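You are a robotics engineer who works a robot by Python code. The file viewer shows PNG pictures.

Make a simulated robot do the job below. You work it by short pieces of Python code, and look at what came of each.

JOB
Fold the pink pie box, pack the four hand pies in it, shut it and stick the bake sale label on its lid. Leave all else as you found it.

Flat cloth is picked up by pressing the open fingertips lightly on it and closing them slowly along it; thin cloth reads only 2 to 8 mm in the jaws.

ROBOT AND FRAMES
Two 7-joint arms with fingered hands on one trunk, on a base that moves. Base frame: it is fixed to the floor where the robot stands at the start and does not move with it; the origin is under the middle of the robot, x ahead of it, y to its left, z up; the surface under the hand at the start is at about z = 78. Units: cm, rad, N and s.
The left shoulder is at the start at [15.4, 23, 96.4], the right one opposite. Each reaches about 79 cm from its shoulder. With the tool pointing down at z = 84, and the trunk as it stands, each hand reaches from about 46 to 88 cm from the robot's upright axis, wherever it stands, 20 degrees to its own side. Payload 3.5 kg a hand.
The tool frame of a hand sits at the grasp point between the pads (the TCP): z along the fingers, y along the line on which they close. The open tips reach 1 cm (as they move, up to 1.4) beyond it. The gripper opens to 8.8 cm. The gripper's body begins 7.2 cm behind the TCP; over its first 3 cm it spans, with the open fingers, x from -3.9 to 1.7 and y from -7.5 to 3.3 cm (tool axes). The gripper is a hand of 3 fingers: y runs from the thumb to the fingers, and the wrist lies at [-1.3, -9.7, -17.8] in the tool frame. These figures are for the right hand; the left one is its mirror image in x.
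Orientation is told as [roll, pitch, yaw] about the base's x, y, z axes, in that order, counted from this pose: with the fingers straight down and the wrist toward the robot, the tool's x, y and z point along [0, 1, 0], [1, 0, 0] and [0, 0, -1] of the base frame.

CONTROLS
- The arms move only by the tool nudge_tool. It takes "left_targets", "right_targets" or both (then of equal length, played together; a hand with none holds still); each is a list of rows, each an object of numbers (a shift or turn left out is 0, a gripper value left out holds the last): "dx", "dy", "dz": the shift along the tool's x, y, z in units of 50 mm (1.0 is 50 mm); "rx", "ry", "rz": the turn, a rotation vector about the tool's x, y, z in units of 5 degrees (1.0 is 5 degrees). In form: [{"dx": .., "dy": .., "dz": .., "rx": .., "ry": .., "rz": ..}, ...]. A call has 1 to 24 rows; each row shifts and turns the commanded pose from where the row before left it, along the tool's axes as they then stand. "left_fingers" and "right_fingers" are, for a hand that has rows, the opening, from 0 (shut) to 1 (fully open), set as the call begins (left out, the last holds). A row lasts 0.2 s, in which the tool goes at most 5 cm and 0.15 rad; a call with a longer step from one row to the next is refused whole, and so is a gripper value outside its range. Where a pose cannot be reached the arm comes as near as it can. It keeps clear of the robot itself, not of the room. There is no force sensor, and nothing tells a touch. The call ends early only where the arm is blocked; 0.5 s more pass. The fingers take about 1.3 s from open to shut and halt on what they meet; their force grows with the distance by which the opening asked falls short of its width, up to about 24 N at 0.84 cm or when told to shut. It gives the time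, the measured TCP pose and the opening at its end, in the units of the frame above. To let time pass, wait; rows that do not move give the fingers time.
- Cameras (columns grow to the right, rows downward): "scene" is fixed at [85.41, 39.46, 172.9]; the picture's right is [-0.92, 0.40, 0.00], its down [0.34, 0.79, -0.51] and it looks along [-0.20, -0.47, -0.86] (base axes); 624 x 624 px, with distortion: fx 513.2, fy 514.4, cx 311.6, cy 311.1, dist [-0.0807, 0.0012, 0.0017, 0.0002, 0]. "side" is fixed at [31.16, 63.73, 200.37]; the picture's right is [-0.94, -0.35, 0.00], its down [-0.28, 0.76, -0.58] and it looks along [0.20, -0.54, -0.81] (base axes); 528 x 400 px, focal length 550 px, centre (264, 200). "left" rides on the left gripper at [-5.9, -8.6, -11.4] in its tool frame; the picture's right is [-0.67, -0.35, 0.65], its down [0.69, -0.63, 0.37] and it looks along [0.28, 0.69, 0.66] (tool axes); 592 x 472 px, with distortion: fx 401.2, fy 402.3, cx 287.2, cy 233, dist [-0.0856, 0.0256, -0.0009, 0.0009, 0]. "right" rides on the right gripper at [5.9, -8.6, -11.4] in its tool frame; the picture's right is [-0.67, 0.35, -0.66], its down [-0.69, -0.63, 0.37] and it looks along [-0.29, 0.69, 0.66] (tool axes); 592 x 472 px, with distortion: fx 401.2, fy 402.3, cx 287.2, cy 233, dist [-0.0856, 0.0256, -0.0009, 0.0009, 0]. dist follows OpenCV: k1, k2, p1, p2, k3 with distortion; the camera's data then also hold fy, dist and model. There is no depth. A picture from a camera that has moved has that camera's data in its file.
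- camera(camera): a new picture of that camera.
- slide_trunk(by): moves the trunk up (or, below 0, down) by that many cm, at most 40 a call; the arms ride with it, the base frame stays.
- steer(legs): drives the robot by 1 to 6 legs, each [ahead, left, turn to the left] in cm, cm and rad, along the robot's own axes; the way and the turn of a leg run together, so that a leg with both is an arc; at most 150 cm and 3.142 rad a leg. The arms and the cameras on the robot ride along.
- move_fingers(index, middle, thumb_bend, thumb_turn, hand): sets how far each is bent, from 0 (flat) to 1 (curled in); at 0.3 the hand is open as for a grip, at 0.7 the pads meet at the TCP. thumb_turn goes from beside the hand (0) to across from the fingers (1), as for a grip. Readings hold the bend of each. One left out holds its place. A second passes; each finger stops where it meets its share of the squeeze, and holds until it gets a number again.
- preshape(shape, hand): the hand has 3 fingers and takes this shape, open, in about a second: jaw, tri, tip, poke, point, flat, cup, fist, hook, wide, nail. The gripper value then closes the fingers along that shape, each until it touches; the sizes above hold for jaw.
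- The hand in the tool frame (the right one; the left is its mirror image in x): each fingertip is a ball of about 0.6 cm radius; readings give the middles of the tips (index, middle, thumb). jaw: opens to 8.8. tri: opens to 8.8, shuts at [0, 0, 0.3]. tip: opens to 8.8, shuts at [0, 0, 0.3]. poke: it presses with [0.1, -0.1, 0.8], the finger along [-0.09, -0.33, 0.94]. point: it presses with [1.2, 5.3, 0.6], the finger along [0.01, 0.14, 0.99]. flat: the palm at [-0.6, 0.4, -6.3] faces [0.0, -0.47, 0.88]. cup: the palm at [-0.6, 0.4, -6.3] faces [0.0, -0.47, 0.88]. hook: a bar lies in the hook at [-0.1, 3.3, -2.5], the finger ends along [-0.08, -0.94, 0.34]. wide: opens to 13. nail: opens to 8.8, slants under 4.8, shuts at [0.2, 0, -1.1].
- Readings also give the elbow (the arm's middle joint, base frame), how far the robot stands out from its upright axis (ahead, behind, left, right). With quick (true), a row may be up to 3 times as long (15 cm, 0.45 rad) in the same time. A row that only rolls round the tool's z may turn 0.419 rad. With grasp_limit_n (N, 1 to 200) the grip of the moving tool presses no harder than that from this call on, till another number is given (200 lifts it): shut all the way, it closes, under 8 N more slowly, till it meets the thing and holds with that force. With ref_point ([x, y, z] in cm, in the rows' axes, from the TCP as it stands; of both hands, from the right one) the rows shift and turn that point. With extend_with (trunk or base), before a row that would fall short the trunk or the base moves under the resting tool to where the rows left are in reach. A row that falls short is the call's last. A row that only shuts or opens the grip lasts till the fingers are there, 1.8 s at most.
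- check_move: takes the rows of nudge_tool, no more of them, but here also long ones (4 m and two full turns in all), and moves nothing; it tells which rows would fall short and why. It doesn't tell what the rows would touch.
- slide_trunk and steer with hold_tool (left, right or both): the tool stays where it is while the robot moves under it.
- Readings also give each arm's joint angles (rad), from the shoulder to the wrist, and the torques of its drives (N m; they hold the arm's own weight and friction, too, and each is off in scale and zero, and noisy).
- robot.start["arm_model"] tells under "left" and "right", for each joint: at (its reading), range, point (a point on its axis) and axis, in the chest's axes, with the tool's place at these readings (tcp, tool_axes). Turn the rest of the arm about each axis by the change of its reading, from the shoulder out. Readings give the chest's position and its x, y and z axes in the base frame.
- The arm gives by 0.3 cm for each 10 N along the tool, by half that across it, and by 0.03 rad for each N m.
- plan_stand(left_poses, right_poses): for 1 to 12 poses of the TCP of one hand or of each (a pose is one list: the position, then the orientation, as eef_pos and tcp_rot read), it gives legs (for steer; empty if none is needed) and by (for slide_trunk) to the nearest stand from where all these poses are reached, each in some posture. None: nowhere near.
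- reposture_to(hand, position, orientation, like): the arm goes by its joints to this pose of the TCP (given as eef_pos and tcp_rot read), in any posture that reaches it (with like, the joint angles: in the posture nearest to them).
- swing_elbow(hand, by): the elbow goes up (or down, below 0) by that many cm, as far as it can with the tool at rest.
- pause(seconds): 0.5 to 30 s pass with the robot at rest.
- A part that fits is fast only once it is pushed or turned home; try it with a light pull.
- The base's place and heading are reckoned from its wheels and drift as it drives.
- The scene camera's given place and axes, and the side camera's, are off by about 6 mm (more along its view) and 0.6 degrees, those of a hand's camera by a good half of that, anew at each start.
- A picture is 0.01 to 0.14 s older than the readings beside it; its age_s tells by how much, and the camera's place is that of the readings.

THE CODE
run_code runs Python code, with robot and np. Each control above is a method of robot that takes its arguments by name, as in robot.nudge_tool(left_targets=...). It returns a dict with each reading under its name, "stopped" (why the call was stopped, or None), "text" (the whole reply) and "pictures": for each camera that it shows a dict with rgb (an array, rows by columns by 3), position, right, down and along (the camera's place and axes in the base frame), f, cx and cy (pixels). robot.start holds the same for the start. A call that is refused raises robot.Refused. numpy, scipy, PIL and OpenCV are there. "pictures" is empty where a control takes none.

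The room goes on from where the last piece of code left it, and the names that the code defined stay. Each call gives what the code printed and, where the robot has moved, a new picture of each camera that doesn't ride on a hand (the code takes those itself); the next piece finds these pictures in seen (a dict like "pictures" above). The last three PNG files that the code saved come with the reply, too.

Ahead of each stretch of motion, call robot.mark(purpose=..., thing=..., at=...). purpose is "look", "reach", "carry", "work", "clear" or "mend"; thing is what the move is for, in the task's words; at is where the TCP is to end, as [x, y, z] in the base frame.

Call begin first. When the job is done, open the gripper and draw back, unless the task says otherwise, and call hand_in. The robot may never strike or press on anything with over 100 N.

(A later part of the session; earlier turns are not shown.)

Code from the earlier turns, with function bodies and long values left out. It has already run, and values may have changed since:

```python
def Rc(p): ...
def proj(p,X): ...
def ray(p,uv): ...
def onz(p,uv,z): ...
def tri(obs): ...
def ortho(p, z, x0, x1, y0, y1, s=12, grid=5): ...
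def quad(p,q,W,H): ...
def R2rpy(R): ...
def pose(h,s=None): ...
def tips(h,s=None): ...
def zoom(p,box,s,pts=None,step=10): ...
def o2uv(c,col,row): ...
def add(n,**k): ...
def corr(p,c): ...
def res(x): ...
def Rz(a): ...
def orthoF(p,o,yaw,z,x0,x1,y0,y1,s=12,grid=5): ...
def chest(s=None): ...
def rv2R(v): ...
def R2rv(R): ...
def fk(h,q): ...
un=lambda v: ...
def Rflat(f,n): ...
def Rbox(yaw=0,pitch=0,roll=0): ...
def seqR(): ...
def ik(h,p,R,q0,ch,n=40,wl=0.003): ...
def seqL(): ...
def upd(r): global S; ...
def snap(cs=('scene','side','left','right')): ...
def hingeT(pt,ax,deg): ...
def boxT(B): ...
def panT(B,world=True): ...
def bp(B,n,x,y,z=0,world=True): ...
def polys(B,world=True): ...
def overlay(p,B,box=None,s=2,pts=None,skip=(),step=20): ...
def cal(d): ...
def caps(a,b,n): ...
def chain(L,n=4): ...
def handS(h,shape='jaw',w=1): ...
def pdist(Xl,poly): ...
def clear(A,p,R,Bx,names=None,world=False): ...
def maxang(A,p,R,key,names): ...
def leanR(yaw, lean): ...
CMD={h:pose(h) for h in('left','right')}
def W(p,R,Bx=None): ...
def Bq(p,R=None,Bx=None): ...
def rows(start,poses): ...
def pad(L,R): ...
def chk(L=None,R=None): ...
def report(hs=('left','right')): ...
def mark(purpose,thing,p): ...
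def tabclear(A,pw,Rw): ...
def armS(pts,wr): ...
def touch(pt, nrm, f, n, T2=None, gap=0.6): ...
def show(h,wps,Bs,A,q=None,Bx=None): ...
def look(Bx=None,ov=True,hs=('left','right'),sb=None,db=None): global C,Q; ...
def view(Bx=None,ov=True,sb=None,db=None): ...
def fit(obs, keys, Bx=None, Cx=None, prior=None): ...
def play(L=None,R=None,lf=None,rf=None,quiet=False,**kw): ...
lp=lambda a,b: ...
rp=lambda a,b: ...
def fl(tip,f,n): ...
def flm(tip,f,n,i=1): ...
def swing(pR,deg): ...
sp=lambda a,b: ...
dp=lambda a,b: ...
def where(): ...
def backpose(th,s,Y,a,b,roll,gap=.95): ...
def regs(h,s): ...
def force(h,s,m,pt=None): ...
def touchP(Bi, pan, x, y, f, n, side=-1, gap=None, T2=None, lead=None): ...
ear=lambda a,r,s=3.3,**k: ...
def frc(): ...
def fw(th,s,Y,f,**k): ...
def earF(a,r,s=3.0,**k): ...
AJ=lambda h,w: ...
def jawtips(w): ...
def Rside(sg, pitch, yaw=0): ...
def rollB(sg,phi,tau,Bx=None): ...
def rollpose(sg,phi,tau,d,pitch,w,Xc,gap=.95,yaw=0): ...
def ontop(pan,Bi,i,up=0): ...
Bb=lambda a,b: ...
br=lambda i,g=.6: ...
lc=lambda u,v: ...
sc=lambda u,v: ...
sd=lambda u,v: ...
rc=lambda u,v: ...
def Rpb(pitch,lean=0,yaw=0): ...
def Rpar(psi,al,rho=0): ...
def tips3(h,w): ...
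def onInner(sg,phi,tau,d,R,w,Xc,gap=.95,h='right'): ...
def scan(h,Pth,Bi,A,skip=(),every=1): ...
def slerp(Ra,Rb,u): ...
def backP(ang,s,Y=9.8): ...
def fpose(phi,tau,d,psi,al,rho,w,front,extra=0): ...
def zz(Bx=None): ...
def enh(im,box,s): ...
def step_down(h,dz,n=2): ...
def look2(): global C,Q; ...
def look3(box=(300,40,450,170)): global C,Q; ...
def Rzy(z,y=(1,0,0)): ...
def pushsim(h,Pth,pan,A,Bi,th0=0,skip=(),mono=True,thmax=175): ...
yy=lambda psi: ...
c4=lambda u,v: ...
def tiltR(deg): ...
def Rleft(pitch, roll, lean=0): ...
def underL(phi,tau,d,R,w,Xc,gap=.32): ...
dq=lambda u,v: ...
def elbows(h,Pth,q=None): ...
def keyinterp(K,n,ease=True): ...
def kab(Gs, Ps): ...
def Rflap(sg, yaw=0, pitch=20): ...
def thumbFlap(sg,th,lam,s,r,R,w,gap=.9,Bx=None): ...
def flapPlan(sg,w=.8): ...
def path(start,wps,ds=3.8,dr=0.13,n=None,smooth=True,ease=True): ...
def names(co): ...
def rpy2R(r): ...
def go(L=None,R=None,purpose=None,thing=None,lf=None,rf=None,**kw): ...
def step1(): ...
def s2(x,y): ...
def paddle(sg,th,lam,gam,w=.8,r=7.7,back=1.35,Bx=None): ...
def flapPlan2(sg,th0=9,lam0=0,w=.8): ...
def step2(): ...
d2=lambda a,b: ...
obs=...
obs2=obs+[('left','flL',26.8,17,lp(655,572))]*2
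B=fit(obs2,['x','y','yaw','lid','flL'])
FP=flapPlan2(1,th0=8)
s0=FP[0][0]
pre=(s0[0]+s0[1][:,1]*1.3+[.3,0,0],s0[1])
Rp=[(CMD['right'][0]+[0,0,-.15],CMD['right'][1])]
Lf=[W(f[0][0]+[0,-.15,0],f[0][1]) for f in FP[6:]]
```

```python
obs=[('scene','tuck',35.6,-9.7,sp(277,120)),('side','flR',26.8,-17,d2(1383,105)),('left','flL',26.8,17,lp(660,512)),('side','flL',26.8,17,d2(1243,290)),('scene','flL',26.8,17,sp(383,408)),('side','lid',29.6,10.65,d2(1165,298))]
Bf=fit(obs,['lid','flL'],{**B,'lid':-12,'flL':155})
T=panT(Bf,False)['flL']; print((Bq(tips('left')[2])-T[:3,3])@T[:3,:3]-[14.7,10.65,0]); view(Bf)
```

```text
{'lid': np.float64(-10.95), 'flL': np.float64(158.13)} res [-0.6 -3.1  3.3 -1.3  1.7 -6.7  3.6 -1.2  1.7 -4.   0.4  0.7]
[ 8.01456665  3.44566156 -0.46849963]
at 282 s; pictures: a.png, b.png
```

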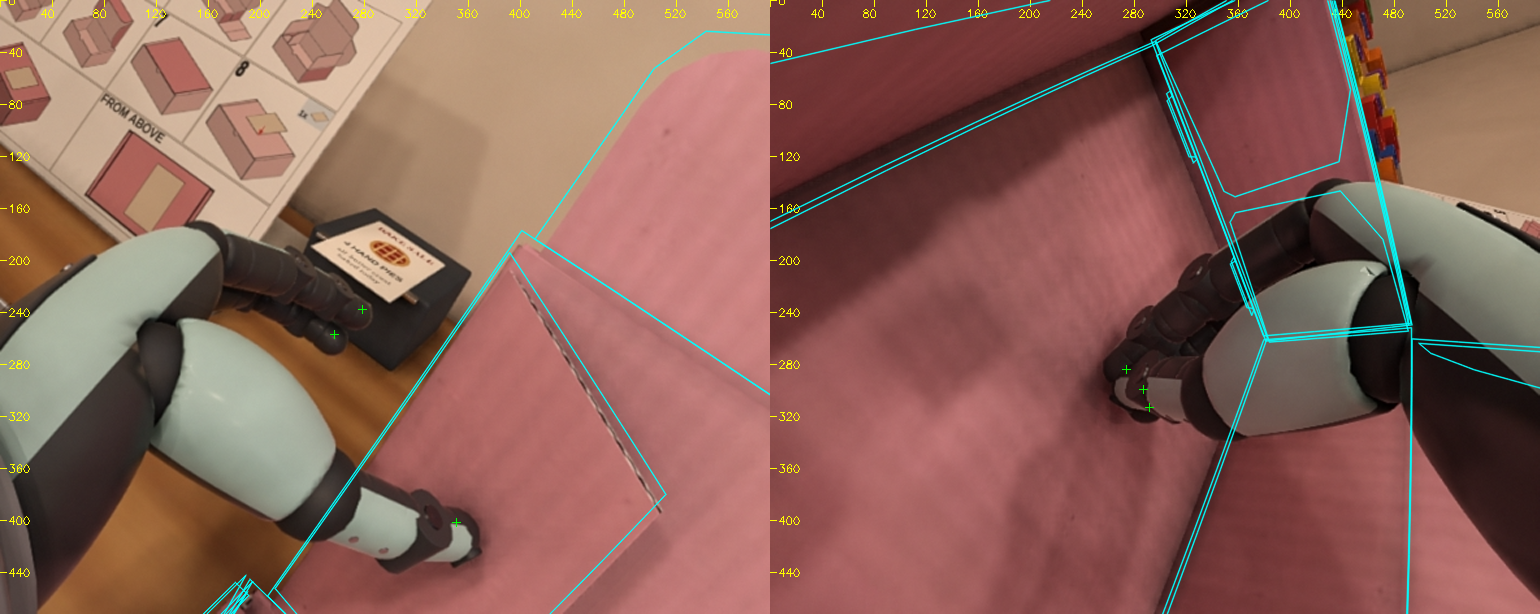

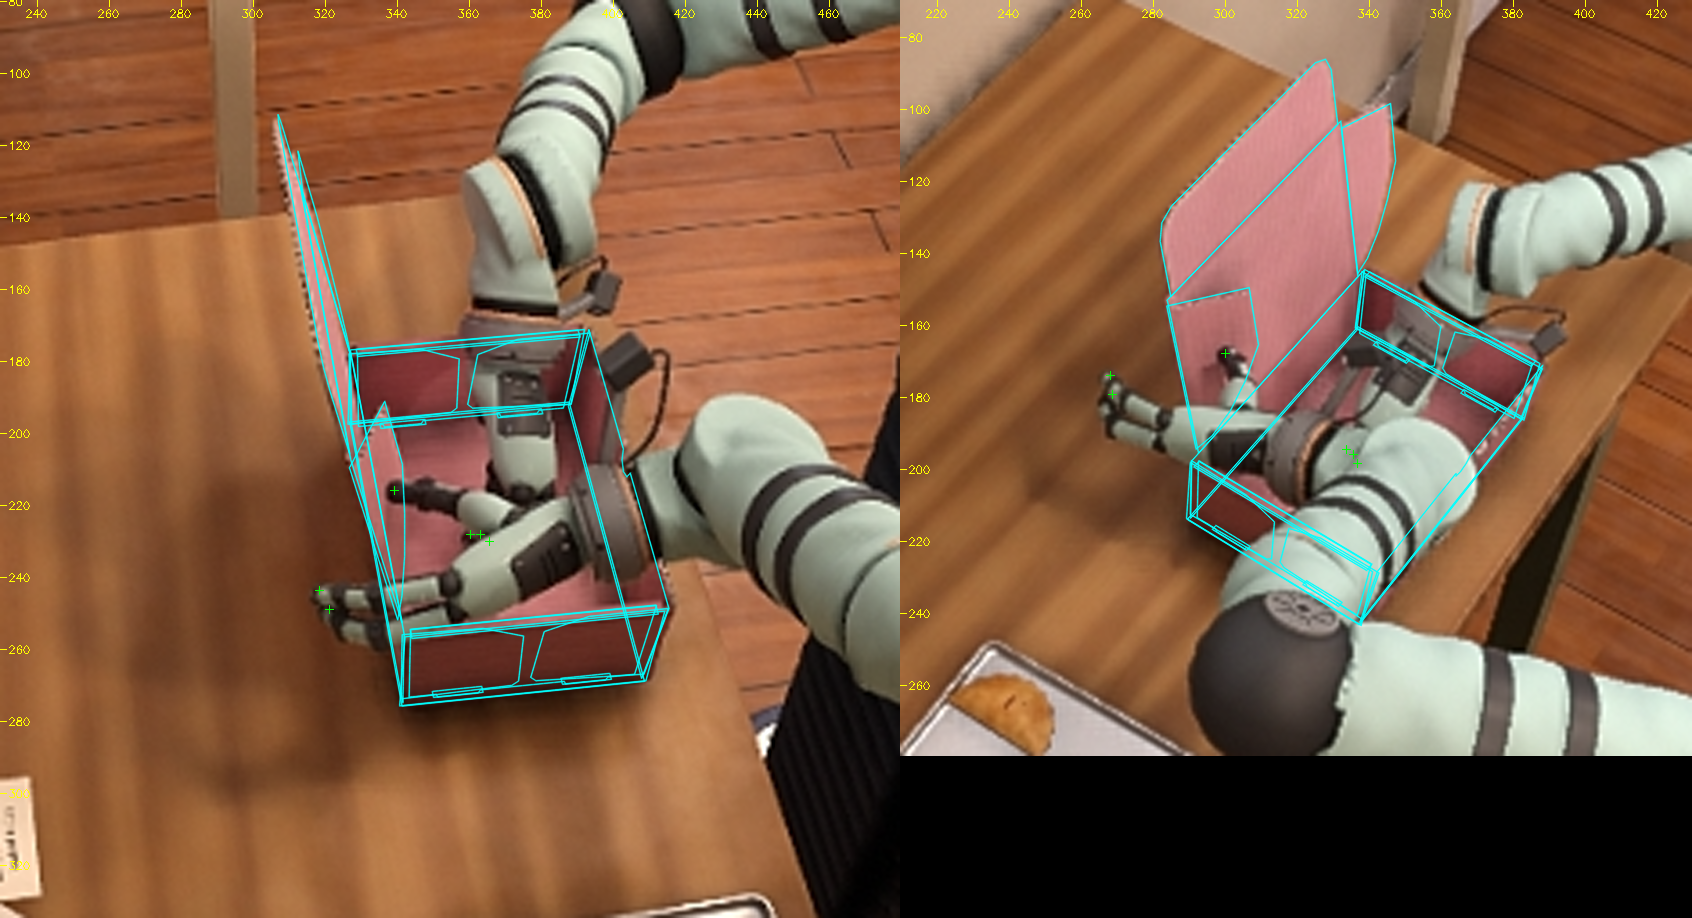

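```python
B.update(lid=-7,flL=80)
def Rhand(sg,gam,pitch,roll):
    # closed hand, thumb below, pointing back/inward; roll leans the knuckles away from the flap
    a=np.radians(pitch); g=np.radians(gam); hdir=np.array([np.sin(g),-sg*np.cos(g),0]); up=np.array([0,0,1.])
    z=hdir*np.cos(a)-up*np.sin(a); y0=hdir*np.sin(a)+up*np.cos(a); out=np.array([np.cos(g),sg*np.sin(g),0])
    y=y0*np.cos(np.radians(roll))+out*np.sin(np.radians(roll)); return np.c_[np.cross(y,z),y,z],hdir,out
def flapPlan3(sg,th0,lid,r=7.3):
    h='left' if sg>0 else 'right'; n='flL' if sg>0 else 'flR'; A=AJ(h,0); t=tips3(h,0)[0]; o=[]
    Ld=lambda th:np.interp(th,[th0,th0+10,25,45,60,90,118,145],lid)
    for th in [th0,th0+5,th0+13,28,42,56]:
        Bi={**B,n:th,'lid':Ld(th)}; R,hd_,out=Rhand(sg,70,30,20)
        E=(panT(Bi,False)[n]@[14.7+r+.3,sg*17.0,-.1,1])[:3]; g=np.radians(60); pd_=np.array([np.sin(g),-sg*np.cos(g),0]); po=np.array([np.cos(g),sg*np.sin(g),0])
        p=E+po*2+pd_*1.4-R@t
        for _ in range(5): p=p-po*(clear(A,p,R,Bi,[n])[n][0]-.1)
        o.append(((p,R),Bi))
    T=panT(Bi,False)[n]; x=(p+R@t-T[:3,3])@T[:3,:3]; r2,s=x[0]-14.7,abs(x[1])-10.65; print('tip on flap',r2,s,x[2])
    for th in [70,84,98,110,121,131,139,145]:
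        Bi={**B,n:th,'lid':Ld(th)}; gam=np.interp(th,[56,145],[70,80]); R=Rhand(sg,gam,30,20)[0]; T=panT(Bi,False)[n]
        p=(T@[14.7+r2,sg*(10.65+s-.6*np.radians(th-60+70-gam)),-2,1])[:3]-R@t
        for _ in range(4): p=p+T[:3,2]*(clear(A,p,R,Bi,[n])[n][0]-.15)
        o.append(((p,R),Bi))
    return o
FR=flapPlan3(-1,0,[-7,4,11,11,8,3,-8,-17]); show('right',[f[0] for f in FR],[f[1] for f in FR],AJ('right',0))
def step3():
    L=[]
    for th,ld in [(148,-10),(137,-9),(125,-8),(112,-7),(99,-7),(87,-7),(76,-7),(66,-7)]:
        s=3.5+.6*np.radians(156-th); gam=np.interp(th,[66,156],[50,55])
        L.append(W(*thumbFlap(1,th,0,s,7.9,Rflap(1,-gam,20),.8,Bx={**B,'lid':ld})[0]))
    p,R=Bq(*L[-1]); a=np.radians(12); z=np.array([np.sin(a)*.7,-np.sin(a)*.7,-np.cos(a)]); Rf=Rzy(z,np.array([.7,-.7,0]))
    wl=[(p+[-5,1.5,0],slerp(R,Rf,.2)),(np.array([-4.5,9,12.5]),slerp(R,Rf,.65)),(np.array([-2.,3.5,8]),Rf)]
    L2=path(L[-1],[W(*x) for x in wl])
    return L,L2,Rf
Lg,Lw,RfloorL=step3()
scan('left',Lg[-1:]+Lw,B,AJ('left',.8))
def step4():
    p,R=Bq(*pose('right')); s0=FR[0][0]; pre=s0[0]+[.8,-1.6,0]
    wr=[(p+[-.8,-1,8],R),(np.array([-1.,-11,12.5]),slerp(R,s0[1],.5)),(np.array([4.,-20.3,14.3]),slerp(R,s0[1],.9)),(pre,s0[1])]
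    return path(pose('right'),[W(*x) for x in wr])
Rw_=step4(); scan('right',Rw_,B,AJ('right',0))
r=chk(Lg+Lw,[CMD['right']]*len(Lg)+Rw_)
```

```text
tip on flap 7.3765201391458675 5.058588825549414 -1.5369460429315962
[ 10.5 -17.9  14. ] [('flR', (0.1, 33)), ('oR', (5.71, 43)), ('sR', (5.71, 43))] tab (9.92, 42) ik 0.0 [ 0.5 -0.1  0.2  2.1  0.4 -0.8  0.2]
[  9.2 -17.9  14.1] [('flR', (0.1, 33)), ('oR', (5.82, 43)), ('sR', (5.82, 43))] tab (10.04, 42) ik 0.0 [ 0.4 -0.   0.1  2.2  0.4 -0.8  0.3]
[  7.4 -17.8  14. ] [('flR', (0.1, 33)), ('front', (5.74, 43)), ('oR', (5.78, 43))] tab (9.92, 42) ik 0.0 [ 0.4 -0.   0.1  2.2  0.3 -0.8  0.4]
[  5.2 -17.2  13.5] [('flR', (0.1, 33)), ('lid', (5.46, 11)), ('front', (5.76, 43))] tab (9.63, 42) ik 0.0 [ 0.3 -0.   0.   2.3  0.3 -0.8  0.4]
[  3.9 -16.3  13.3] [('flR', (0.1, 33)), ('lid', (4.98, 11)), ('front', (6.04, 43))] tab (9.67, 42) ik 0.0 [ 0.3  0.  -0.   2.3  0.2 -0.8  0.5]
[  3.2 -15.1  13.4] [('flR', (0.1, 33)), ('lid', (4.52, 11)), ('oR', (5.83, 35))] tab (9.93, 42) ik 0.0 [ 0.3  0.  -0.1  2.3  0.1 -0.8  0.6]
[  2.5 -13.8  13.5] [('flR', (0.15, 33)), ('lid', (4.34, 11)), ('oR', (5.38, 35))] tab (10.23, 42) ik 0.0 [ 0.2 -0.  -0.2  2.4 -0.  -0.8  0.6]
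[  2.4 -12.4  13.7] [('flR', (0.15, 11)), ('lid', (4.17, 11)), ('oR', (5.27, 31))] tab (10.46, 42) ik 0.0 [ 0.3 -0.  -0.2  2.3 -0.2 -0.8  0.7]
[  2.9 -11.3  14. ] [('flR', (0.15, 11)), ('lid', (4.05, 11)), ('front', (5.38, 41))] tab (10.66, 42) ik 0.0 [ 0.3 -0.  -0.3  2.3 -0.3 -0.9  0.8]
[  3.7 -10.3  14.3] [('flR', (0.15, 11)), ('lid', (3.78, 23)), ('front', (5.25, 41))] tab (10.76, 42) ik 0.0 [ 0.3 -0.  -0.3  2.3 -0.4 -0.9  0.9]
[ 4.5 -9.5 14.5] [('flR', (0.15, 11)), ('lid', (3.43, 23)), ('front', (5.24, 41))] tab (10.76, 42) ik 0.0 [ 0.4 -0.  -0.3  2.2 -0.4 -1.   1. ]
[ 5.4 -8.8 14.6] [('flR', (0.15, 11)), ('lid', (3.03, 23)), ('front', (5.28, 41))] tab (10.67, 42) ik 0.0 [ 0.4 -0.  -0.4  2.2 -0.5 -1.   1.1]
[ 6.1 -8.3 14.5] [('flR', (0.15, 11)), ('lid', (2.63, 23)), ('front', (5.08, 42))] tab (10.56, 42) ik 0.0 [ 0.5  0.  -0.4  2.2 -0.5 -1.   1.2]
[ 6.7 -8.  14.5] [('flR', (0.15, 11)), ('lid', (2.3, 23)), ('front', (4.7, 42))] tab (10.44, 42) ik 0.0 [ 0.5  0.  -0.4  2.1 -0.5 -1.1  1.2]
0 [ 7.9 16.5 15.4] [('flL', (1.18, 35)), ('lid', (3.87, 35))] tab 14.11 ik 0.0 [ 1.9  1.3 -1.9  2.3  2.8  1.4 -0.2]
1 [ 6.8 17.1 15.4] [('flL', (1.7, 35)), ('lid', (5.29, 35))] tab 14.29 ik 0.0 [ 1.9  1.3 -1.9  2.3  2.7  1.4 -0.2]
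2 [ 5.1 17.8 15.4] [('flL', (2.62, 35)), ('lid', (7.47, 35))] tab 14.54 ik 0.0 [ 1.9  1.4 -1.9  2.4  2.7  1.3 -0.3]
3 [ 3.5 18.1 15.4] [('flL', (3.83, 35)), ('oL', (7.83, 35))] tab 14.27 ik 0.0 [ 1.9  1.5 -2.   2.4  2.7  1.2 -0.3]
4 [ 2.1 17.6 15.4] [('flL', (4.82, 35)), ('oL', (7.55, 35))] tab 14.0 ik 0.0 [ 2.   1.5 -2.   2.4  2.7  1.1 -0.4]
5 [ 0.5 16.6 15.2] [('flL', (5.42, 11)), ('oL', (6.92, 35))] tab 13.59 ik 0.0 [ 2.   1.5 -2.1  2.5  2.7  1.1 -0.5]
6 [-1.  15.2 14.8] [('flL', (3.5, 11)), ('oL', (6.08, 35))] tab 13.06 ik 0.0 [ 2.   1.5 -2.1  2.5  2.7  1.  -0.5]
7 [-2.5 13.7 14.4] [('flL', (2.0, 11)), ('oL', (5.21, 35))] tab 12.46 ik 0.0 [ 2.2  1.4 -2.3  2.5  2.6  1.  -0.5]
8 [-3.6 12.  13.8] [('flL', (1.86, 23)), ('sL', (4.48, 35))] tab 11.81 ik 0.1 [ 2.4  1.2 -2.6  2.5  2.5  1.1 -0.4]
9 [-4.4 10.5 13.2] [('flL', (2.31, 21)), ('front', (3.8, 35))] tab 11.17 ik 0.0 [ 2.5  1.2 -2.6  2.5  2.6  1.1 -0.5]
10 [-4.5  9.2 12.6] [('flL', (2.91, 19)), ('front', (3.2, 35))] tab 10.57 ik 0.0 [ 2.4  1.2 -2.4  2.5  2.7  1.  -0.6]
11 [-4.2  8.2 12. ] [('front', (2.61, 35)), ('sL', (3.19, 35))] tab 9.97 ik 0.0 [ 2.4  1.2 -2.4  2.5  2.7  0.9 -0.7]
12 [-3.9  7.1 11.2] [('front', (2.02, 35)), ('sL', (2.97, 35))] tab 9.31 ik 0.0 [ 2.4  1.1 -2.4  2.4  2.8  0.8 -0.7]
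13 [-3.5  6.1 10.4] [('front', (1.58, 35)), ('sL', (3.0, 35))] tab 8.58 ik 0.0 [ 2.5  1.  -2.5  2.3  2.8  0.7 -0.7]
14 [-3.   5.   9.5] [('front', (1.56, 35)), ('sL', (3.29, 35))] tab 7.81 ik 0.0 [ 2.5  0.9 -2.5  2.3  2.8  0.6 -0.7]
15 [-2.3  4.   8.5] [('front', (2.14, 35)), ('sL', (3.81, 35))] tab 7.01 ik 0.0 [ 2.5  0.8 -2.5  2.2  2.7  0.6 -0.6]
16 [-2.   3.5  8. ] [('front', (2.52, 34)), ('sL', (4.09, 34))] tab 6.64 ik 0.0 [ 2.5  0.7 -2.5  2.2  2.7  0.5 -0.6]
0 [ 0.4 -0.5  3.3] [('base', (2.26, 11)), ('front', (4.1, 43))] tab 2.49 ik 0.0 [ 1.1  0.7 -0.8  1.9  1.6 -1.4 -0.2]
1 [ 0.1 -0.9  7. ] [('front', (5.85, 3)), ('base', (5.97, 11))] tab 6.2 ik 0.0 [ 1.2  0.7 -0.8  1.9  1.7 -1.4 -0.1]
2 [-0.3 -1.7  9.5] [('front', (6.76, 6)), ('lid', (6.88, 23))] tab 8.69 ik 0.0 [ 1.2  0.8 -0.7  2.   1.7 -1.4 -0. ]
3 [-0.7 -2.6 10.3] [('front', (6.93, 10)), ('sR', (7.1, 31))] tab 9.51 ik 0.0 [ 1.1  0.8 -0.7  2.   1.6 -1.3  0. ]
4 [-1.  -3.8 10.8] [('sR', (6.34, 31)), ('iR', (6.34, 31))] tab 10.03 ik 0.0 [ 1.   0.8 -0.6  2.1  1.5 -1.3  0.1]
5 [-1.2 -5.3 11.3] [('sR', (5.53, 31)), ('iR', (5.53, 31))] tab 10.42 ik 0.0 [ 0.9  0.9 -0.5  2.2  1.4 -1.2  0.2]
6 [-1.4 -6.8 11.6] [('sR', (4.77, 34)), ('iR', (4.77, 34))] tab 10.73 ik 0.0 [ 0.8  0.9 -0.4  2.3  1.3 -1.2  0.2]
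7 [-1.4 -8.4 11.9] [('sR', (4.15, 35)), ('iR', (4.15, 35))] tab 10.99 ik 0.0 [ 0.7  0.8 -0.3  2.3  1.2 -1.1  0.3]
8 [ -1.2 -10.   12.3] [('sR', (3.97, 35)), ('iR', (3.97, 35))] tab 11.26 ik 0.0 [ 0.6  0.8 -0.3  2.4  1.1 -1.1  0.3]
9 [ -0.9 -11.5  12.6] [('oR', (4.27, 35)), ('sR', (4.27, 35))] tab 11.59 ik 0.0 [ 0.5  0.7 -0.2  2.4  1.  -1.1  0.3]
10 [ -0.2 -13.2  13. ] [('oR', (4.95, 35)), ('sR', (4.95, 35))] tab 11.98 ik 0.0 [ 0.4  0.7 -0.1  2.4  0.9 -1.   0.4]
11 [  0.6 -15.2  13.5] [('oR', (6.12, 35)), ('sR', (6.12, 35))] tab 12.38 ik 0.0 [ 0.4  0.6 -0.1  2.4  0.9 -1.   0.4]
12 [  1.5 -17.1  13.8] [('flR', (5.75, 23)), ('oR', (7.54, 35))] tab 12.74 ik 0.0 [ 0.3  0.5  0.   2.4  0.8 -0.9  0.4]
13 [  2.6 -18.8  14.1] [('flR', (5.28, 23)), ('oR', (8.87, 35))] tab 12.86 ik 0.0 [ 0.3  0.5  0.   2.4  0.7 -0.9  0.4]
14 [  3.6 -20.   14.3] [('flR', (4.84, 11)), ('lid', (9.36, 11))] tab 11.99 ik 0.0 [ 0.3  0.4  0.1  2.3  0.6 -0.9  0.4]
15 [  5.9 -20.4  14.2] [('flR', (3.19, 11)), ('front', (8.23, 43))] tab 10.9 ik 0.0 [ 0.3  0.2  0.1  2.3  0.5 -0.8  0.5]
16 [  9.6 -19.8  14.1] [('flR', (1.84, 11)), ('oR', (6.79, 43))] tab 10.21 ik 0.0 [ 0.4  0.2  0.1  2.2  0.4 -0.8  0.5]
17 [ 11.3 -19.5  14. ] [('flR', (1.71, 31)), ('oR', (6.36, 43))] tab 9.92 ik 0.0 [ 0.5  0.1  0.1  2.1  0.3 -0.7  0.5]
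left hand would fall short: row 15, 16 (row 15: joint 3, 4 at its end (1 is at the shoulder); short by 2.2 cm and 0.122 rad; another posture of the arm reaches the last pose; with extend_with the robot looks for a place from which the rows are in reach)
left fingertips at the last pose, as now bent (base frame): [[44.0, -26.2, 86.9], [45.2, -25.5, 87.0], [40.4, -18.7, 85.4]]
right fingertips at the last pose, as now bent (base frame): [[49.2, -48.0, 93.0], [48.9, -49.0, 92.3], [48.8, -48.5, 92.7]]
at 282 s; pictures: scene, side
```

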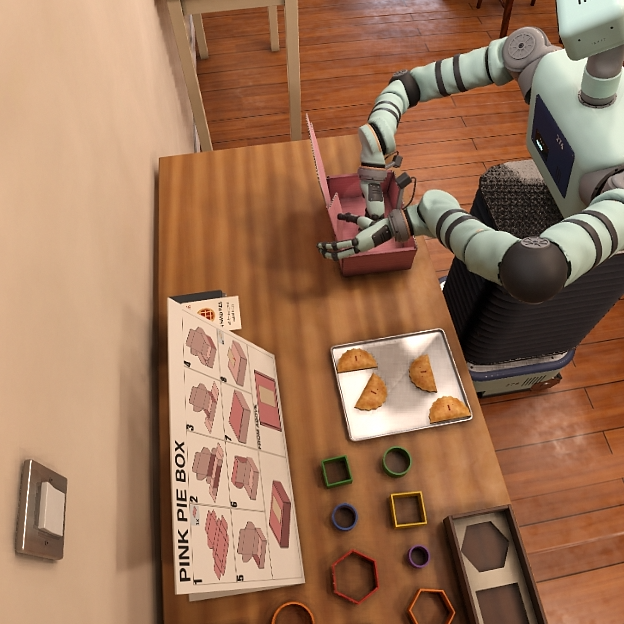

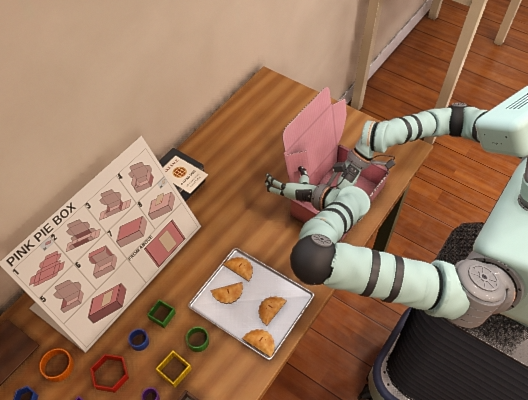

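```python
def step3():
    L=[]
    for th,ld in [(148,-10),(137,-9),(125,-8),(112,-7),(99,-7),(87,-7),(76,-7),(66,-7)]:
        s=3.5+.3*np.radians(156-th); gam=np.interp(th,[66,156],[12,55])
        L.append(W(*thumbFlap(1,th,0,s,7.9,Rflap(1,-gam,20),.8,Bx={**B,'lid':ld})[0]))
    p,R=Bq(*L[-1]); a=np.radians(15); Rf=Rzy(np.array([np.sin(a),0,-np.cos(a)]),np.array([0,-1.,0]))
    wl=[(p+[-4,2.6,0],slerp(R,Rf,.25)),(np.array([-2.5,12,13]),slerp(R,Rf,.7)),(np.array([-2.,3,8]),Rf)]
    L2=path(L[-1],[W(*x) for x in wl])
    return L,L2,Rf
Lg,Lw,RfloorL=step3()
scan('left',Lg+Lw,B,AJ('left',.8),skip=('flL',)); print([clear(AJ('left',.8),*Bq(*x),B,['flL'])['flL'][0] for x in Lw])
r=chk(Lg+Lw,[CMD['right']]*len(Lg)+Rw_)
```

```text
0 [ 9.5 11.4 15.3] [('lid', (1.48, 35)), ('tuck', (6.24, 29))] tab 13.98 ik 0.0 [ 1.8  1.1 -1.8  2.2  2.8  1.6 -0.3]
1 [ 9.1 11.7 15.4] [('lid', (2.11, 35)), ('tuck', (6.5, 30))] tab 14.06 ik 0.0 [ 1.8  1.1 -1.7  2.2  2.8  1.4 -0.3]
2 [ 8.9 12.  15.4] [('lid', (2.66, 35)), ('tuck', (6.67, 9))] tab 14.11 ik 0.0 [ 1.8  1.2 -1.8  2.2  2.8  1.2 -0.2]
3 [ 8.7 12.5 15.4] [('lid', (3.09, 35)), ('tuck', (6.76, 10))] tab 14.12 ik 0.0 [ 1.8  1.3 -1.9  2.2  2.8  1.  -0.1]
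4 [ 8.8 12.9 15.5] [('lid', (3.21, 35)), ('tuck', (6.91, 10))] tab 14.13 ik 0.0 [ 1.9  1.3 -2.   2.1  2.7  0.8  0.1]
5 [ 9.1 13.4 15.4] [('lid', (3.28, 35)), ('tuck', (7.08, 11))] tab 14.13 ik 0.0 [ 1.9  1.3 -2.   2.1  2.6  0.6  0.3]
6 [ 9.4 13.7 15.4] [('lid', (3.34, 35)), ('tuck', (7.27, 11))] tab 14.09 ik 0.0 [ 1.9  1.3 -1.9  2.   2.4  0.5  0.5]
7 [ 9.9 14.  15.4] [('lid', (3.4, 35)), ('tuck', (7.48, 11))] tab 14.05 ik 0.0 [ 1.8  1.4 -1.8  1.9  2.2  0.3  0.7]
8 [ 9.3 14.7 15.4] [('lid', (4.34, 35)), ('tuck', (7.35, 11))] tab 14.23 ik 0.0 [ 1.7  1.4 -1.7  1.9  2.1  0.2  0.7]
9 [ 8.4 15.6 15.4] [('lid', (4.97, 11)), ('tuck', (7.2, 11))] tab 14.46 ik 0.0 [ 1.7  1.4 -1.7  1.9  1.5  0.2  1.2]
10 [ 7.4 16.3 15.4] [('lid', (4.79, 11)), ('tuck', (7.05, 11))] tab 14.19 ik 0.0 [ 1.8  1.4 -1.9  1.9  1.2  0.3  1.5]
11 [ 6.4 16.7 15.4] [('lid', (4.46, 11)), ('tuck', (6.81, 11))] tab 13.96 ik 0.0 [ 1.9  1.4 -2.   1.9  0.9  0.3  1.6]
12 [ 5.5 16.5 15.4] [('lid', (3.87, 11)), ('tuck', (6.39, 10))] tab 13.76 ik 0.0 [ 2.   1.4 -2.   1.9  0.7  0.3  1.7]
13 [ 4.5 16.2 15.3] [('lid', (3.37, 11)), ('tuck', (5.99, 7))] tab 13.51 ik 0.0 [ 2.   1.4 -2.   1.9  0.5  0.4  1.7]
14 [ 3.2 15.6 15.1] [('lid', (3.42, 11)), ('tuck', (6.01, 8))] tab 13.21 ik 0.0 [ 2.   1.5 -2.   1.9  0.4  0.4  1.8]
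15 [ 1.9 15.  14.8] [('lid', (3.67, 23)), ('tuck', (6.03, 15))] tab 12.86 ik 0.0 [ 2.   1.5 -2.   1.9  0.2  0.4  1.8]
16 [ 0.6 14.3 14.5] [('lid', (4.46, 21)), ('tuck', (6.2, 15))] tab 12.5 ik 0.0 [ 2.1  1.5 -2.   2.   0.1  0.3  1.8]
17 [-0.6 13.6 14.1] [('lid', (5.52, 19)), ('oL', (6.44, 35))] tab 12.12 ik 0.0 [ 2.1  1.4 -2.1  2.  -0.   0.3  1.9]
18 [-1.6 12.9 13.6] [('oL', (5.9, 35)), ('sL', (5.9, 35))] tab 11.75 ik 0.0 [ 2.1  1.4 -2.1  2.  -0.2  0.3  1.9]
19 [-2.3 12.2 13.2] [('oL', (5.37, 35)), ('sL', (5.37, 35))] tab 11.39 ik 0.0 [ 2.2  1.4 -2.1  2.1 -0.3  0.3  2. ]
20 [-2.7 11.4 12.6] [('oL', (4.73, 35)), ('sL', (4.73, 35))] tab 10.99 ik 0.0 [ 2.2  1.4 -2.1  2.1 -0.4  0.3  2. ]
21 [-2.9 10.1 11.8] [('oL', (3.62, 35)), ('sL', (3.62, 35))] tab 10.41 ik 0.0 [ 2.2  1.3 -2.1  2.1 -0.6  0.3  2.1]
22 [-2.9  8.3 10.9] [('oL', (2.38, 35)), ('sL', (2.38, 35))] tab 9.67 ik 0.0 [ 2.3  1.2 -2.2  2.1 -0.6  0.3  2.1]
23 [-2.6  6.2  9.8] [('sL', (1.63, 35)), ('iL', (1.63, 35))] tab 8.82 ik 0.0 [ 2.3  1.1 -2.2  2.  -0.7  0.2  2.2]
24 [-2.2  4.   8.6] [('sL', (2.57, 35)), ('iL', (2.57, 35))] tab 7.91 ik 0.0 [ 2.3  0.9 -2.2  2.  -0.8  0.2  2.2]
25 [-2.  3.  8.] [('sL', (3.4, 35)), ('iL', (3.4, 35))] tab 7.29 ik 0.0 [ 2.4  0.9 -2.2  2.  -0.8  0.2  2.2]
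[1.81, 2.94, 3.89, 4.46, 3.75, 2.76, 1.62, 0.39, -0.71, -0.63, 0.71, 2.28, 3.59, 4.87, 5.41, 4.51, 4.34, 4.61]
every row is in reach
left fingertips at the last pose, as now bent (base frame): [[40.8, -26.6, 86.0], [42.1, -27.0, 86.4], [43.5, -18.7, 86.3]]
right fingertips at the last pose, as now bent (base frame): [[49.2, -48.0, 93.0], [48.9, -49.0, 92.3], [48.8, -48.5, 92.7]]
at 282 s; pictures: scene, side
```

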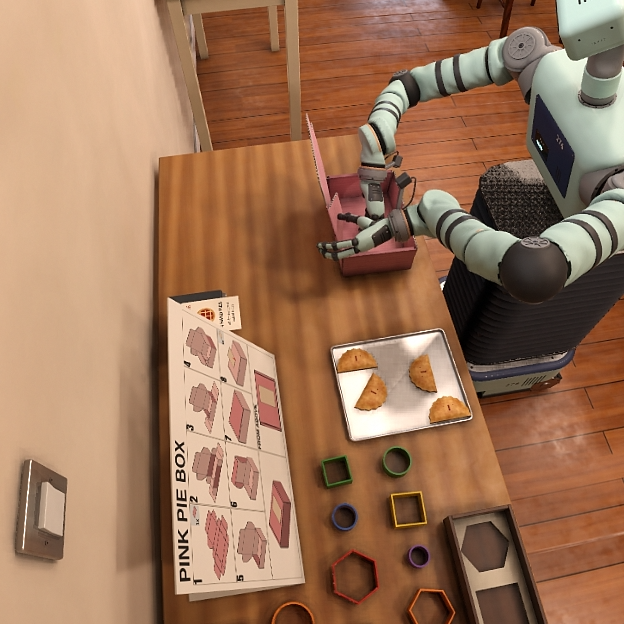

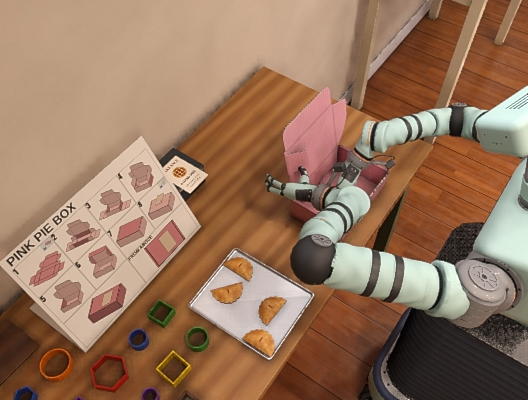

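```python
p,R=Bq(*Lg[-1])
Lg2=Lg+[W(p+[-.2,1.4,0],Rflap(1,-6,22)),W(p+[-.6,2.6,0],Rflap(1,0,25))]
r=go(Lg2,None,'clear','left flap of the lid')
look()
```

```text
EXTRA {"left joints allow a turn about the tool's z of": [1.745, -1.92]}
left tcp(box) [ 9.29 16.99 15.4 ] err [0.04 0.35 0.04] rot [-0.1 -0.   0. ] w 7.14 bend [0.38, 0.38, 0.38, 0.99] 
   tips [[13.35, 16.39, 15.66], [13.34, 17.12, 14.42], [5.11, 16.7, 15.27]] 
   q [1.288, 1.386, -1.126, 1.772, 2.499, -0.311, 0.449] tau [15.02, 7.04, 9.31, 0.02, 0.3, 0.27, -0.06] elbow [-25.  48.  27.]
right tcp(box) [ 0.63 -0.36  1.06] err [-0.07  0.24  0.91] rot [ 0.5 -0.1  0.1] w 0.01 bend [0.71, 0.71, 0.7, 1.0] 
   tips [[0.1, 0.1, 0.64], [1.33, -0.22, 0.97], [0.7, -0.14, 0.99]] 
   q [1.096, 0.66, -0.789, 1.847, 1.524, -1.339, -0.215] tau [2.76, 5.3, -2.65, -1.07, 0.09, -2.28, 0.0] elbow [-15. -36.  12.]
at 285 s; pictures: scene, side, a.png, b.png
```

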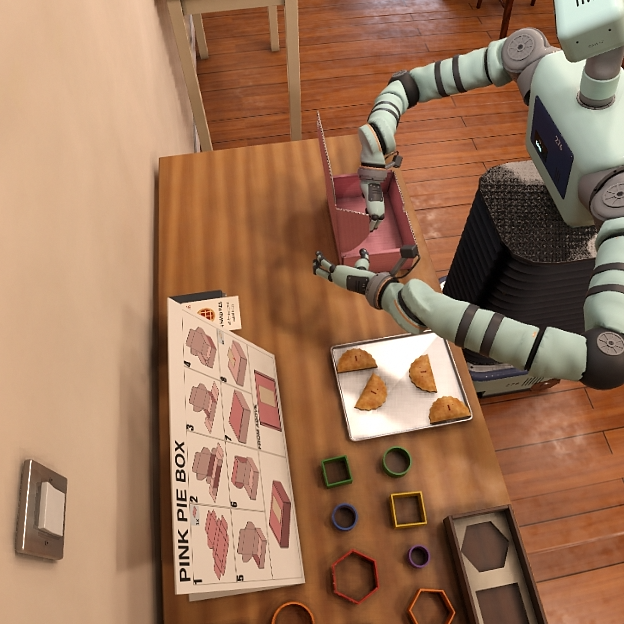

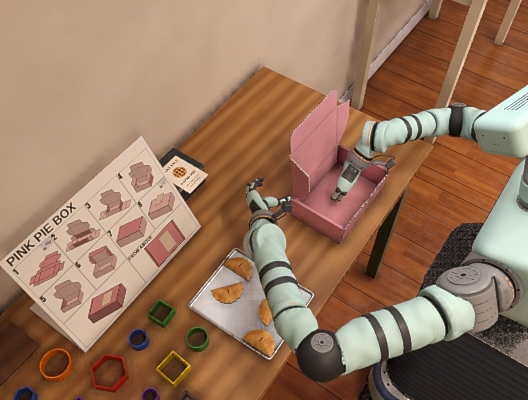

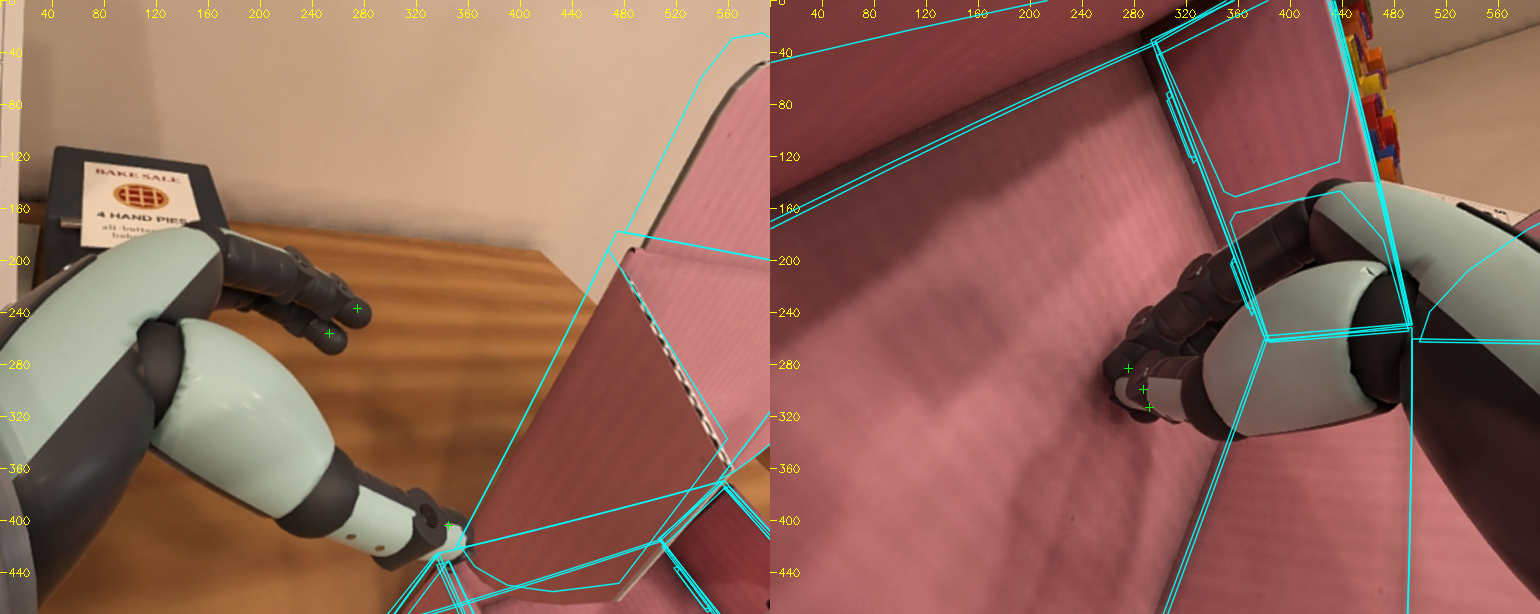

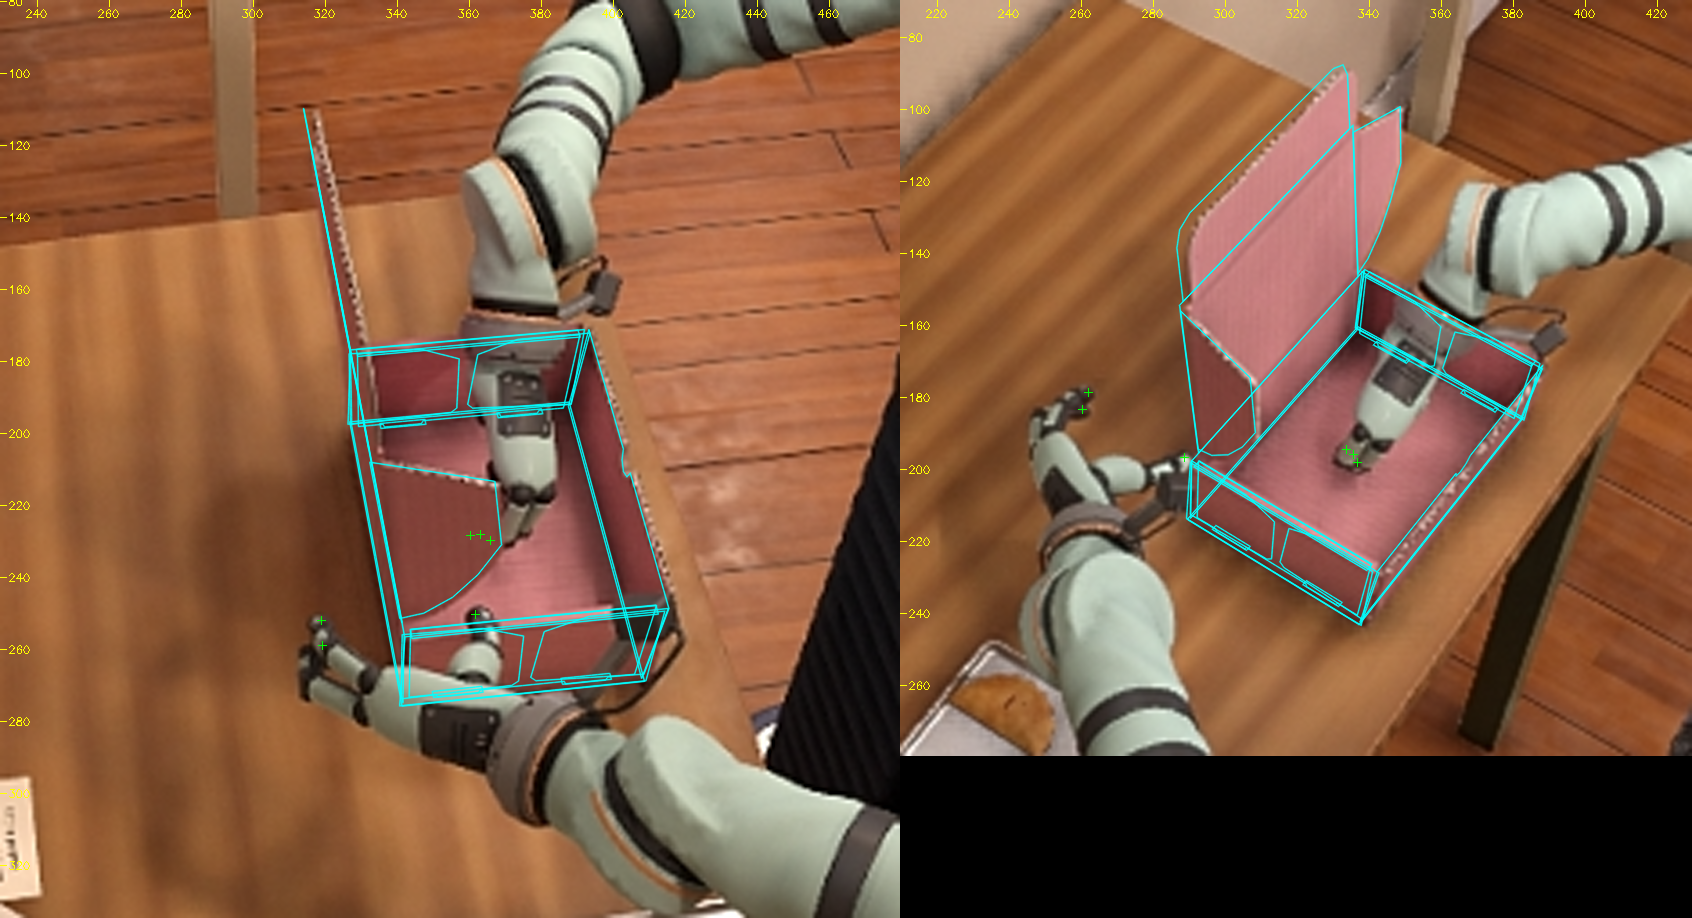

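```python
B.update(lid=-4.5,flL=79)
FR=flapPlan3(-1,0,[-4.5,5,11,11,8,3,-7,-14])
def step3b():
    p,R=Bq(*CMD['left']); Rf=RfloorL
    wl=[(np.array([2.5,17.5,15]),slerp(R,Rf,.3)),(np.array([-3.,11,13]),slerp(R,Rf,.7)),(np.array([-2.,3,7.5]),Rf),(np.array([-.9,1.6,2]),Rf)]
    return path(CMD['left'],[W(*x) for x in wl])+[W(np.array([-.8,1.5,1.]),Rf),W(np.array([-.8,1.5,.2]),Rf)]
Lw=step3b(); Rw_=step4()
scan('left',Lw,B,AJ('left',.3),every=2); print(len(Lw),len(Rw_))
def hh(L,R,wl=0,wr=0):
    L,R=pad(L,R); o=[]
    Al,Ar=AJ('left',wl),AJ('right',wr)
    for (p,R1),(q,R2) in zip(L,R):
        a=p+Al[:,:3]@R1.T; b=q+Ar[:,:3]@R2.T
        o.append(round(float((np.linalg.norm(a[:,None]-b[None],axis=2)-Al[:,3][:,None]-Ar[:,3][None]).min()),1))
    return o
print(hh(Lw,Rw_)); print(hh([Lw[-1]],[W(*f[0]) for f in FR]))
r=chk(Lw,Rw_); r=chk([Lw[-1]]*3,[Rw_[-1]]+[W(*f[0]) for f in FR])
```

```text
tip on flap 7.3765201391458675 5.058588825549414 -1.5369460429315962
0 [ 8.3 17.  15.4] [('flL', (4.97, 35)), ('lid', (5.24, 11))] tab 14.13 ik 0.0 [ 1.2  1.4 -1.   1.8  2.4 -0.4  0.5]
2 [ 5.2 17.7 15.2] [('flL', (4.96, 11)), ('lid', (5.78, 11))] tab 14.27 ik 0.0 [ 1.   1.3 -0.7  1.8  2.3 -0.6  0.4]
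4 [ 2.6 17.5 15. ] [('flL', (3.88, 11)), ('lid', (6.71, 10))] tab 13.98 ik 0.0 [ 0.9  1.3 -0.6  1.9  2.3 -0.8  0.3]
6 [ 0.2 16.1 14.6] [('flL', (2.3, 10)), ('lid', (6.74, 18))] tab 13.5 ik 0.0 [ 0.9  1.3 -0.5  1.9  2.2 -0.9  0.3]
8 [-1.9 13.8 14. ] [('flL', (0.9, 15)), ('oL', (6.37, 23))] tab 12.85 ik 0.0 [ 1.   1.2 -0.5  2.   2.1 -1.   0.2]
10 [-3.  11.3 13.1] [('flL', (2.97, 13)), ('oL', (4.82, 35))] tab 12.03 ik 0.0 [ 1.1  1.2 -0.6  2.   2.  -1.1  0.2]
12 [-2.9  8.2 11.7] [('sL', (3.54, 35)), ('iL', (3.54, 35))] tab 10.75 ik 0.0 [ 1.2  1.  -0.7  2.   1.9 -1.2  0.1]
14 [-2.3  4.4  9.1] [('flL', (3.71, 41)), ('sL', (4.42, 34))] tab 8.39 ik 0.0 [ 1.2  0.9 -0.8  2.   1.8 -1.3  0. ]
16 [-1.2  1.9  3.6] [('base', (2.65, 11)), ('flL', (2.77, 42))] tab 2.88 ik 0.0 [ 1.2  0.8 -0.9  1.9  1.6 -1.3 -0.1]
18 [-0.8  1.5  1. ] [('base', (0.01, 11)), ('flL', (2.05, 42))] tab 0.24 ik 0.0 [ 1.2  0.7 -0.9  1.9  1.5 -1.3 -0.1]
19 [-0.8  1.5  0.2] [('base', (-0.63, 35)), ('flL', (1.96, 42))] tab -0.56 ik 0.0 [ 1.1  0.7 -0.9  1.9  1.5 -1.3 -0.1]
20 18
[16.2, 15.6, 15.8, 16.3, 17.2, 18.2, 19.0, 19.4, 19.6, 19.7, 20.1, 20.8, 20.9, 20.7, 20.1, 16.6, 13.7, 12.8, 13.1, 13.4]
[12.3, 12.7, 13.2, 13.5, 13.4, 13.1, 12.0, 10.8, 9.9, 9.4, 8.5, 7.5, 6.5, 5.7]
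every row is in reach
left fingertips at the last pose, as now bent (base frame): [[41.5, -28.4, 78.2], [42.8, -28.8, 78.6], [44.3, -20.6, 78.4]]
right fingertips at the last pose, as now bent (base frame): [[48.8, -47.9, 93.0], [48.5, -48.9, 92.4], [48.5, -48.4, 92.8]]
every row is in reach
left fingertips at the last pose, as now bent (base frame): [[41.5, -28.4, 78.2], [42.8, -28.8, 78.6], [44.3, -20.6, 78.4]]
right fingertips at the last pose, as now bent (base frame): [[47.8, -35.7, 93.4], [47.3, -36.7, 92.8], [47.3, -36.1, 93.2]]
at 285 s; pictures: scene, side
```

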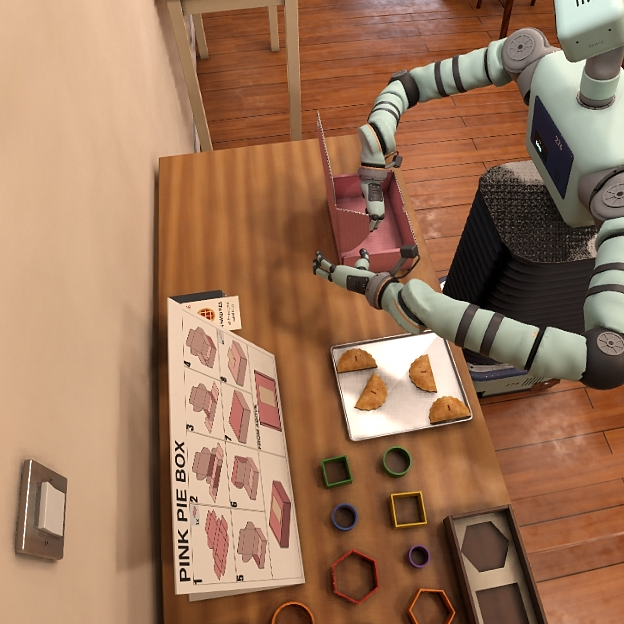

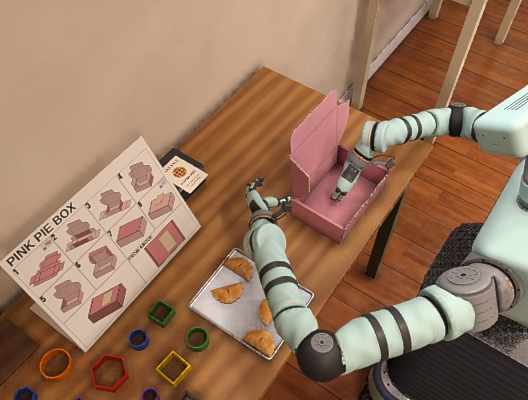

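```python
a_=np.radians(20); RfloorL=Rzy(np.array([np.sin(a_),0,-np.cos(a_)]),np.array([0,-1.,0]))
def step3b():
    p,R=Bq(*CMD['left']); Rf=RfloorL
    wl=[(np.array([2.,18,15]),slerp(R,Rf,.3)),(np.array([-3.6,11.5,13]),slerp(R,Rf,.7)),(np.array([-2.2,3,7.5]),Rf),(np.array([-.7,1.6,2]),Rf)]
    return path(CMD['left'],[W(*x) for x in wl])+[W(np.array([-.5,1.5,1.]),Rf),W(np.array([-.5,1.5,.25]),Rf)]
Lw=step3b()
r=go(Lw,Rw_,'reach','right flap of the lid, holding the box by its floor',lf=0,mh='right')
frc(); look()
```

```text
EXTRA {"left joints allow a turn about the tool's z of": [4.189, -2.443], "right joints allow a turn about the tool's z of": [0.349, -4.887]}
left tcp(box) [-0.51  1.47  0.9 ] err [-0.01 -0.03  0.65] rot [-0.2 -0.1 -0.3] w 0.01 bend [0.72, 0.72, 0.74, 1.0] 
   tips [[-0.92, 1.76, 0.52], [0.25, 1.48, 1.04], [-0.33, 1.51, 0.88]] 
   q [1.354, 0.867, -1.197, 1.936, 1.412, -0.941, -0.075] tau [6.41, 4.88, -1.58, -0.38, 0.44, -1.09, 0.06] elbow [-16.  38.  20.]
right tcp(box) [ 11.08 -19.51  14.19] err [ 0.15 -0.02  0.17] rot [0.2 0.2 0.1] w 0.01 bend [0.71, 0.71, 0.7, 1.0] 
   tips [[11.47, -18.96, 14.65], [11.47, -20.03, 13.89], [11.33, -19.44, 14.34]] 
   q [0.461, 0.216, 0.03, 2.122, 0.241, -0.752, 0.668] tau [8.22, 2.86, 1.35, 4.89, -0.02, 0.42, 0.0] elbow [-31. -30.  -2.]
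F right (box axes) [-1.7 -0.9 -0.1] F left [  0.2   0.4 -16.7]
at 290 s; pictures: scene, side, a.png, b.png
```

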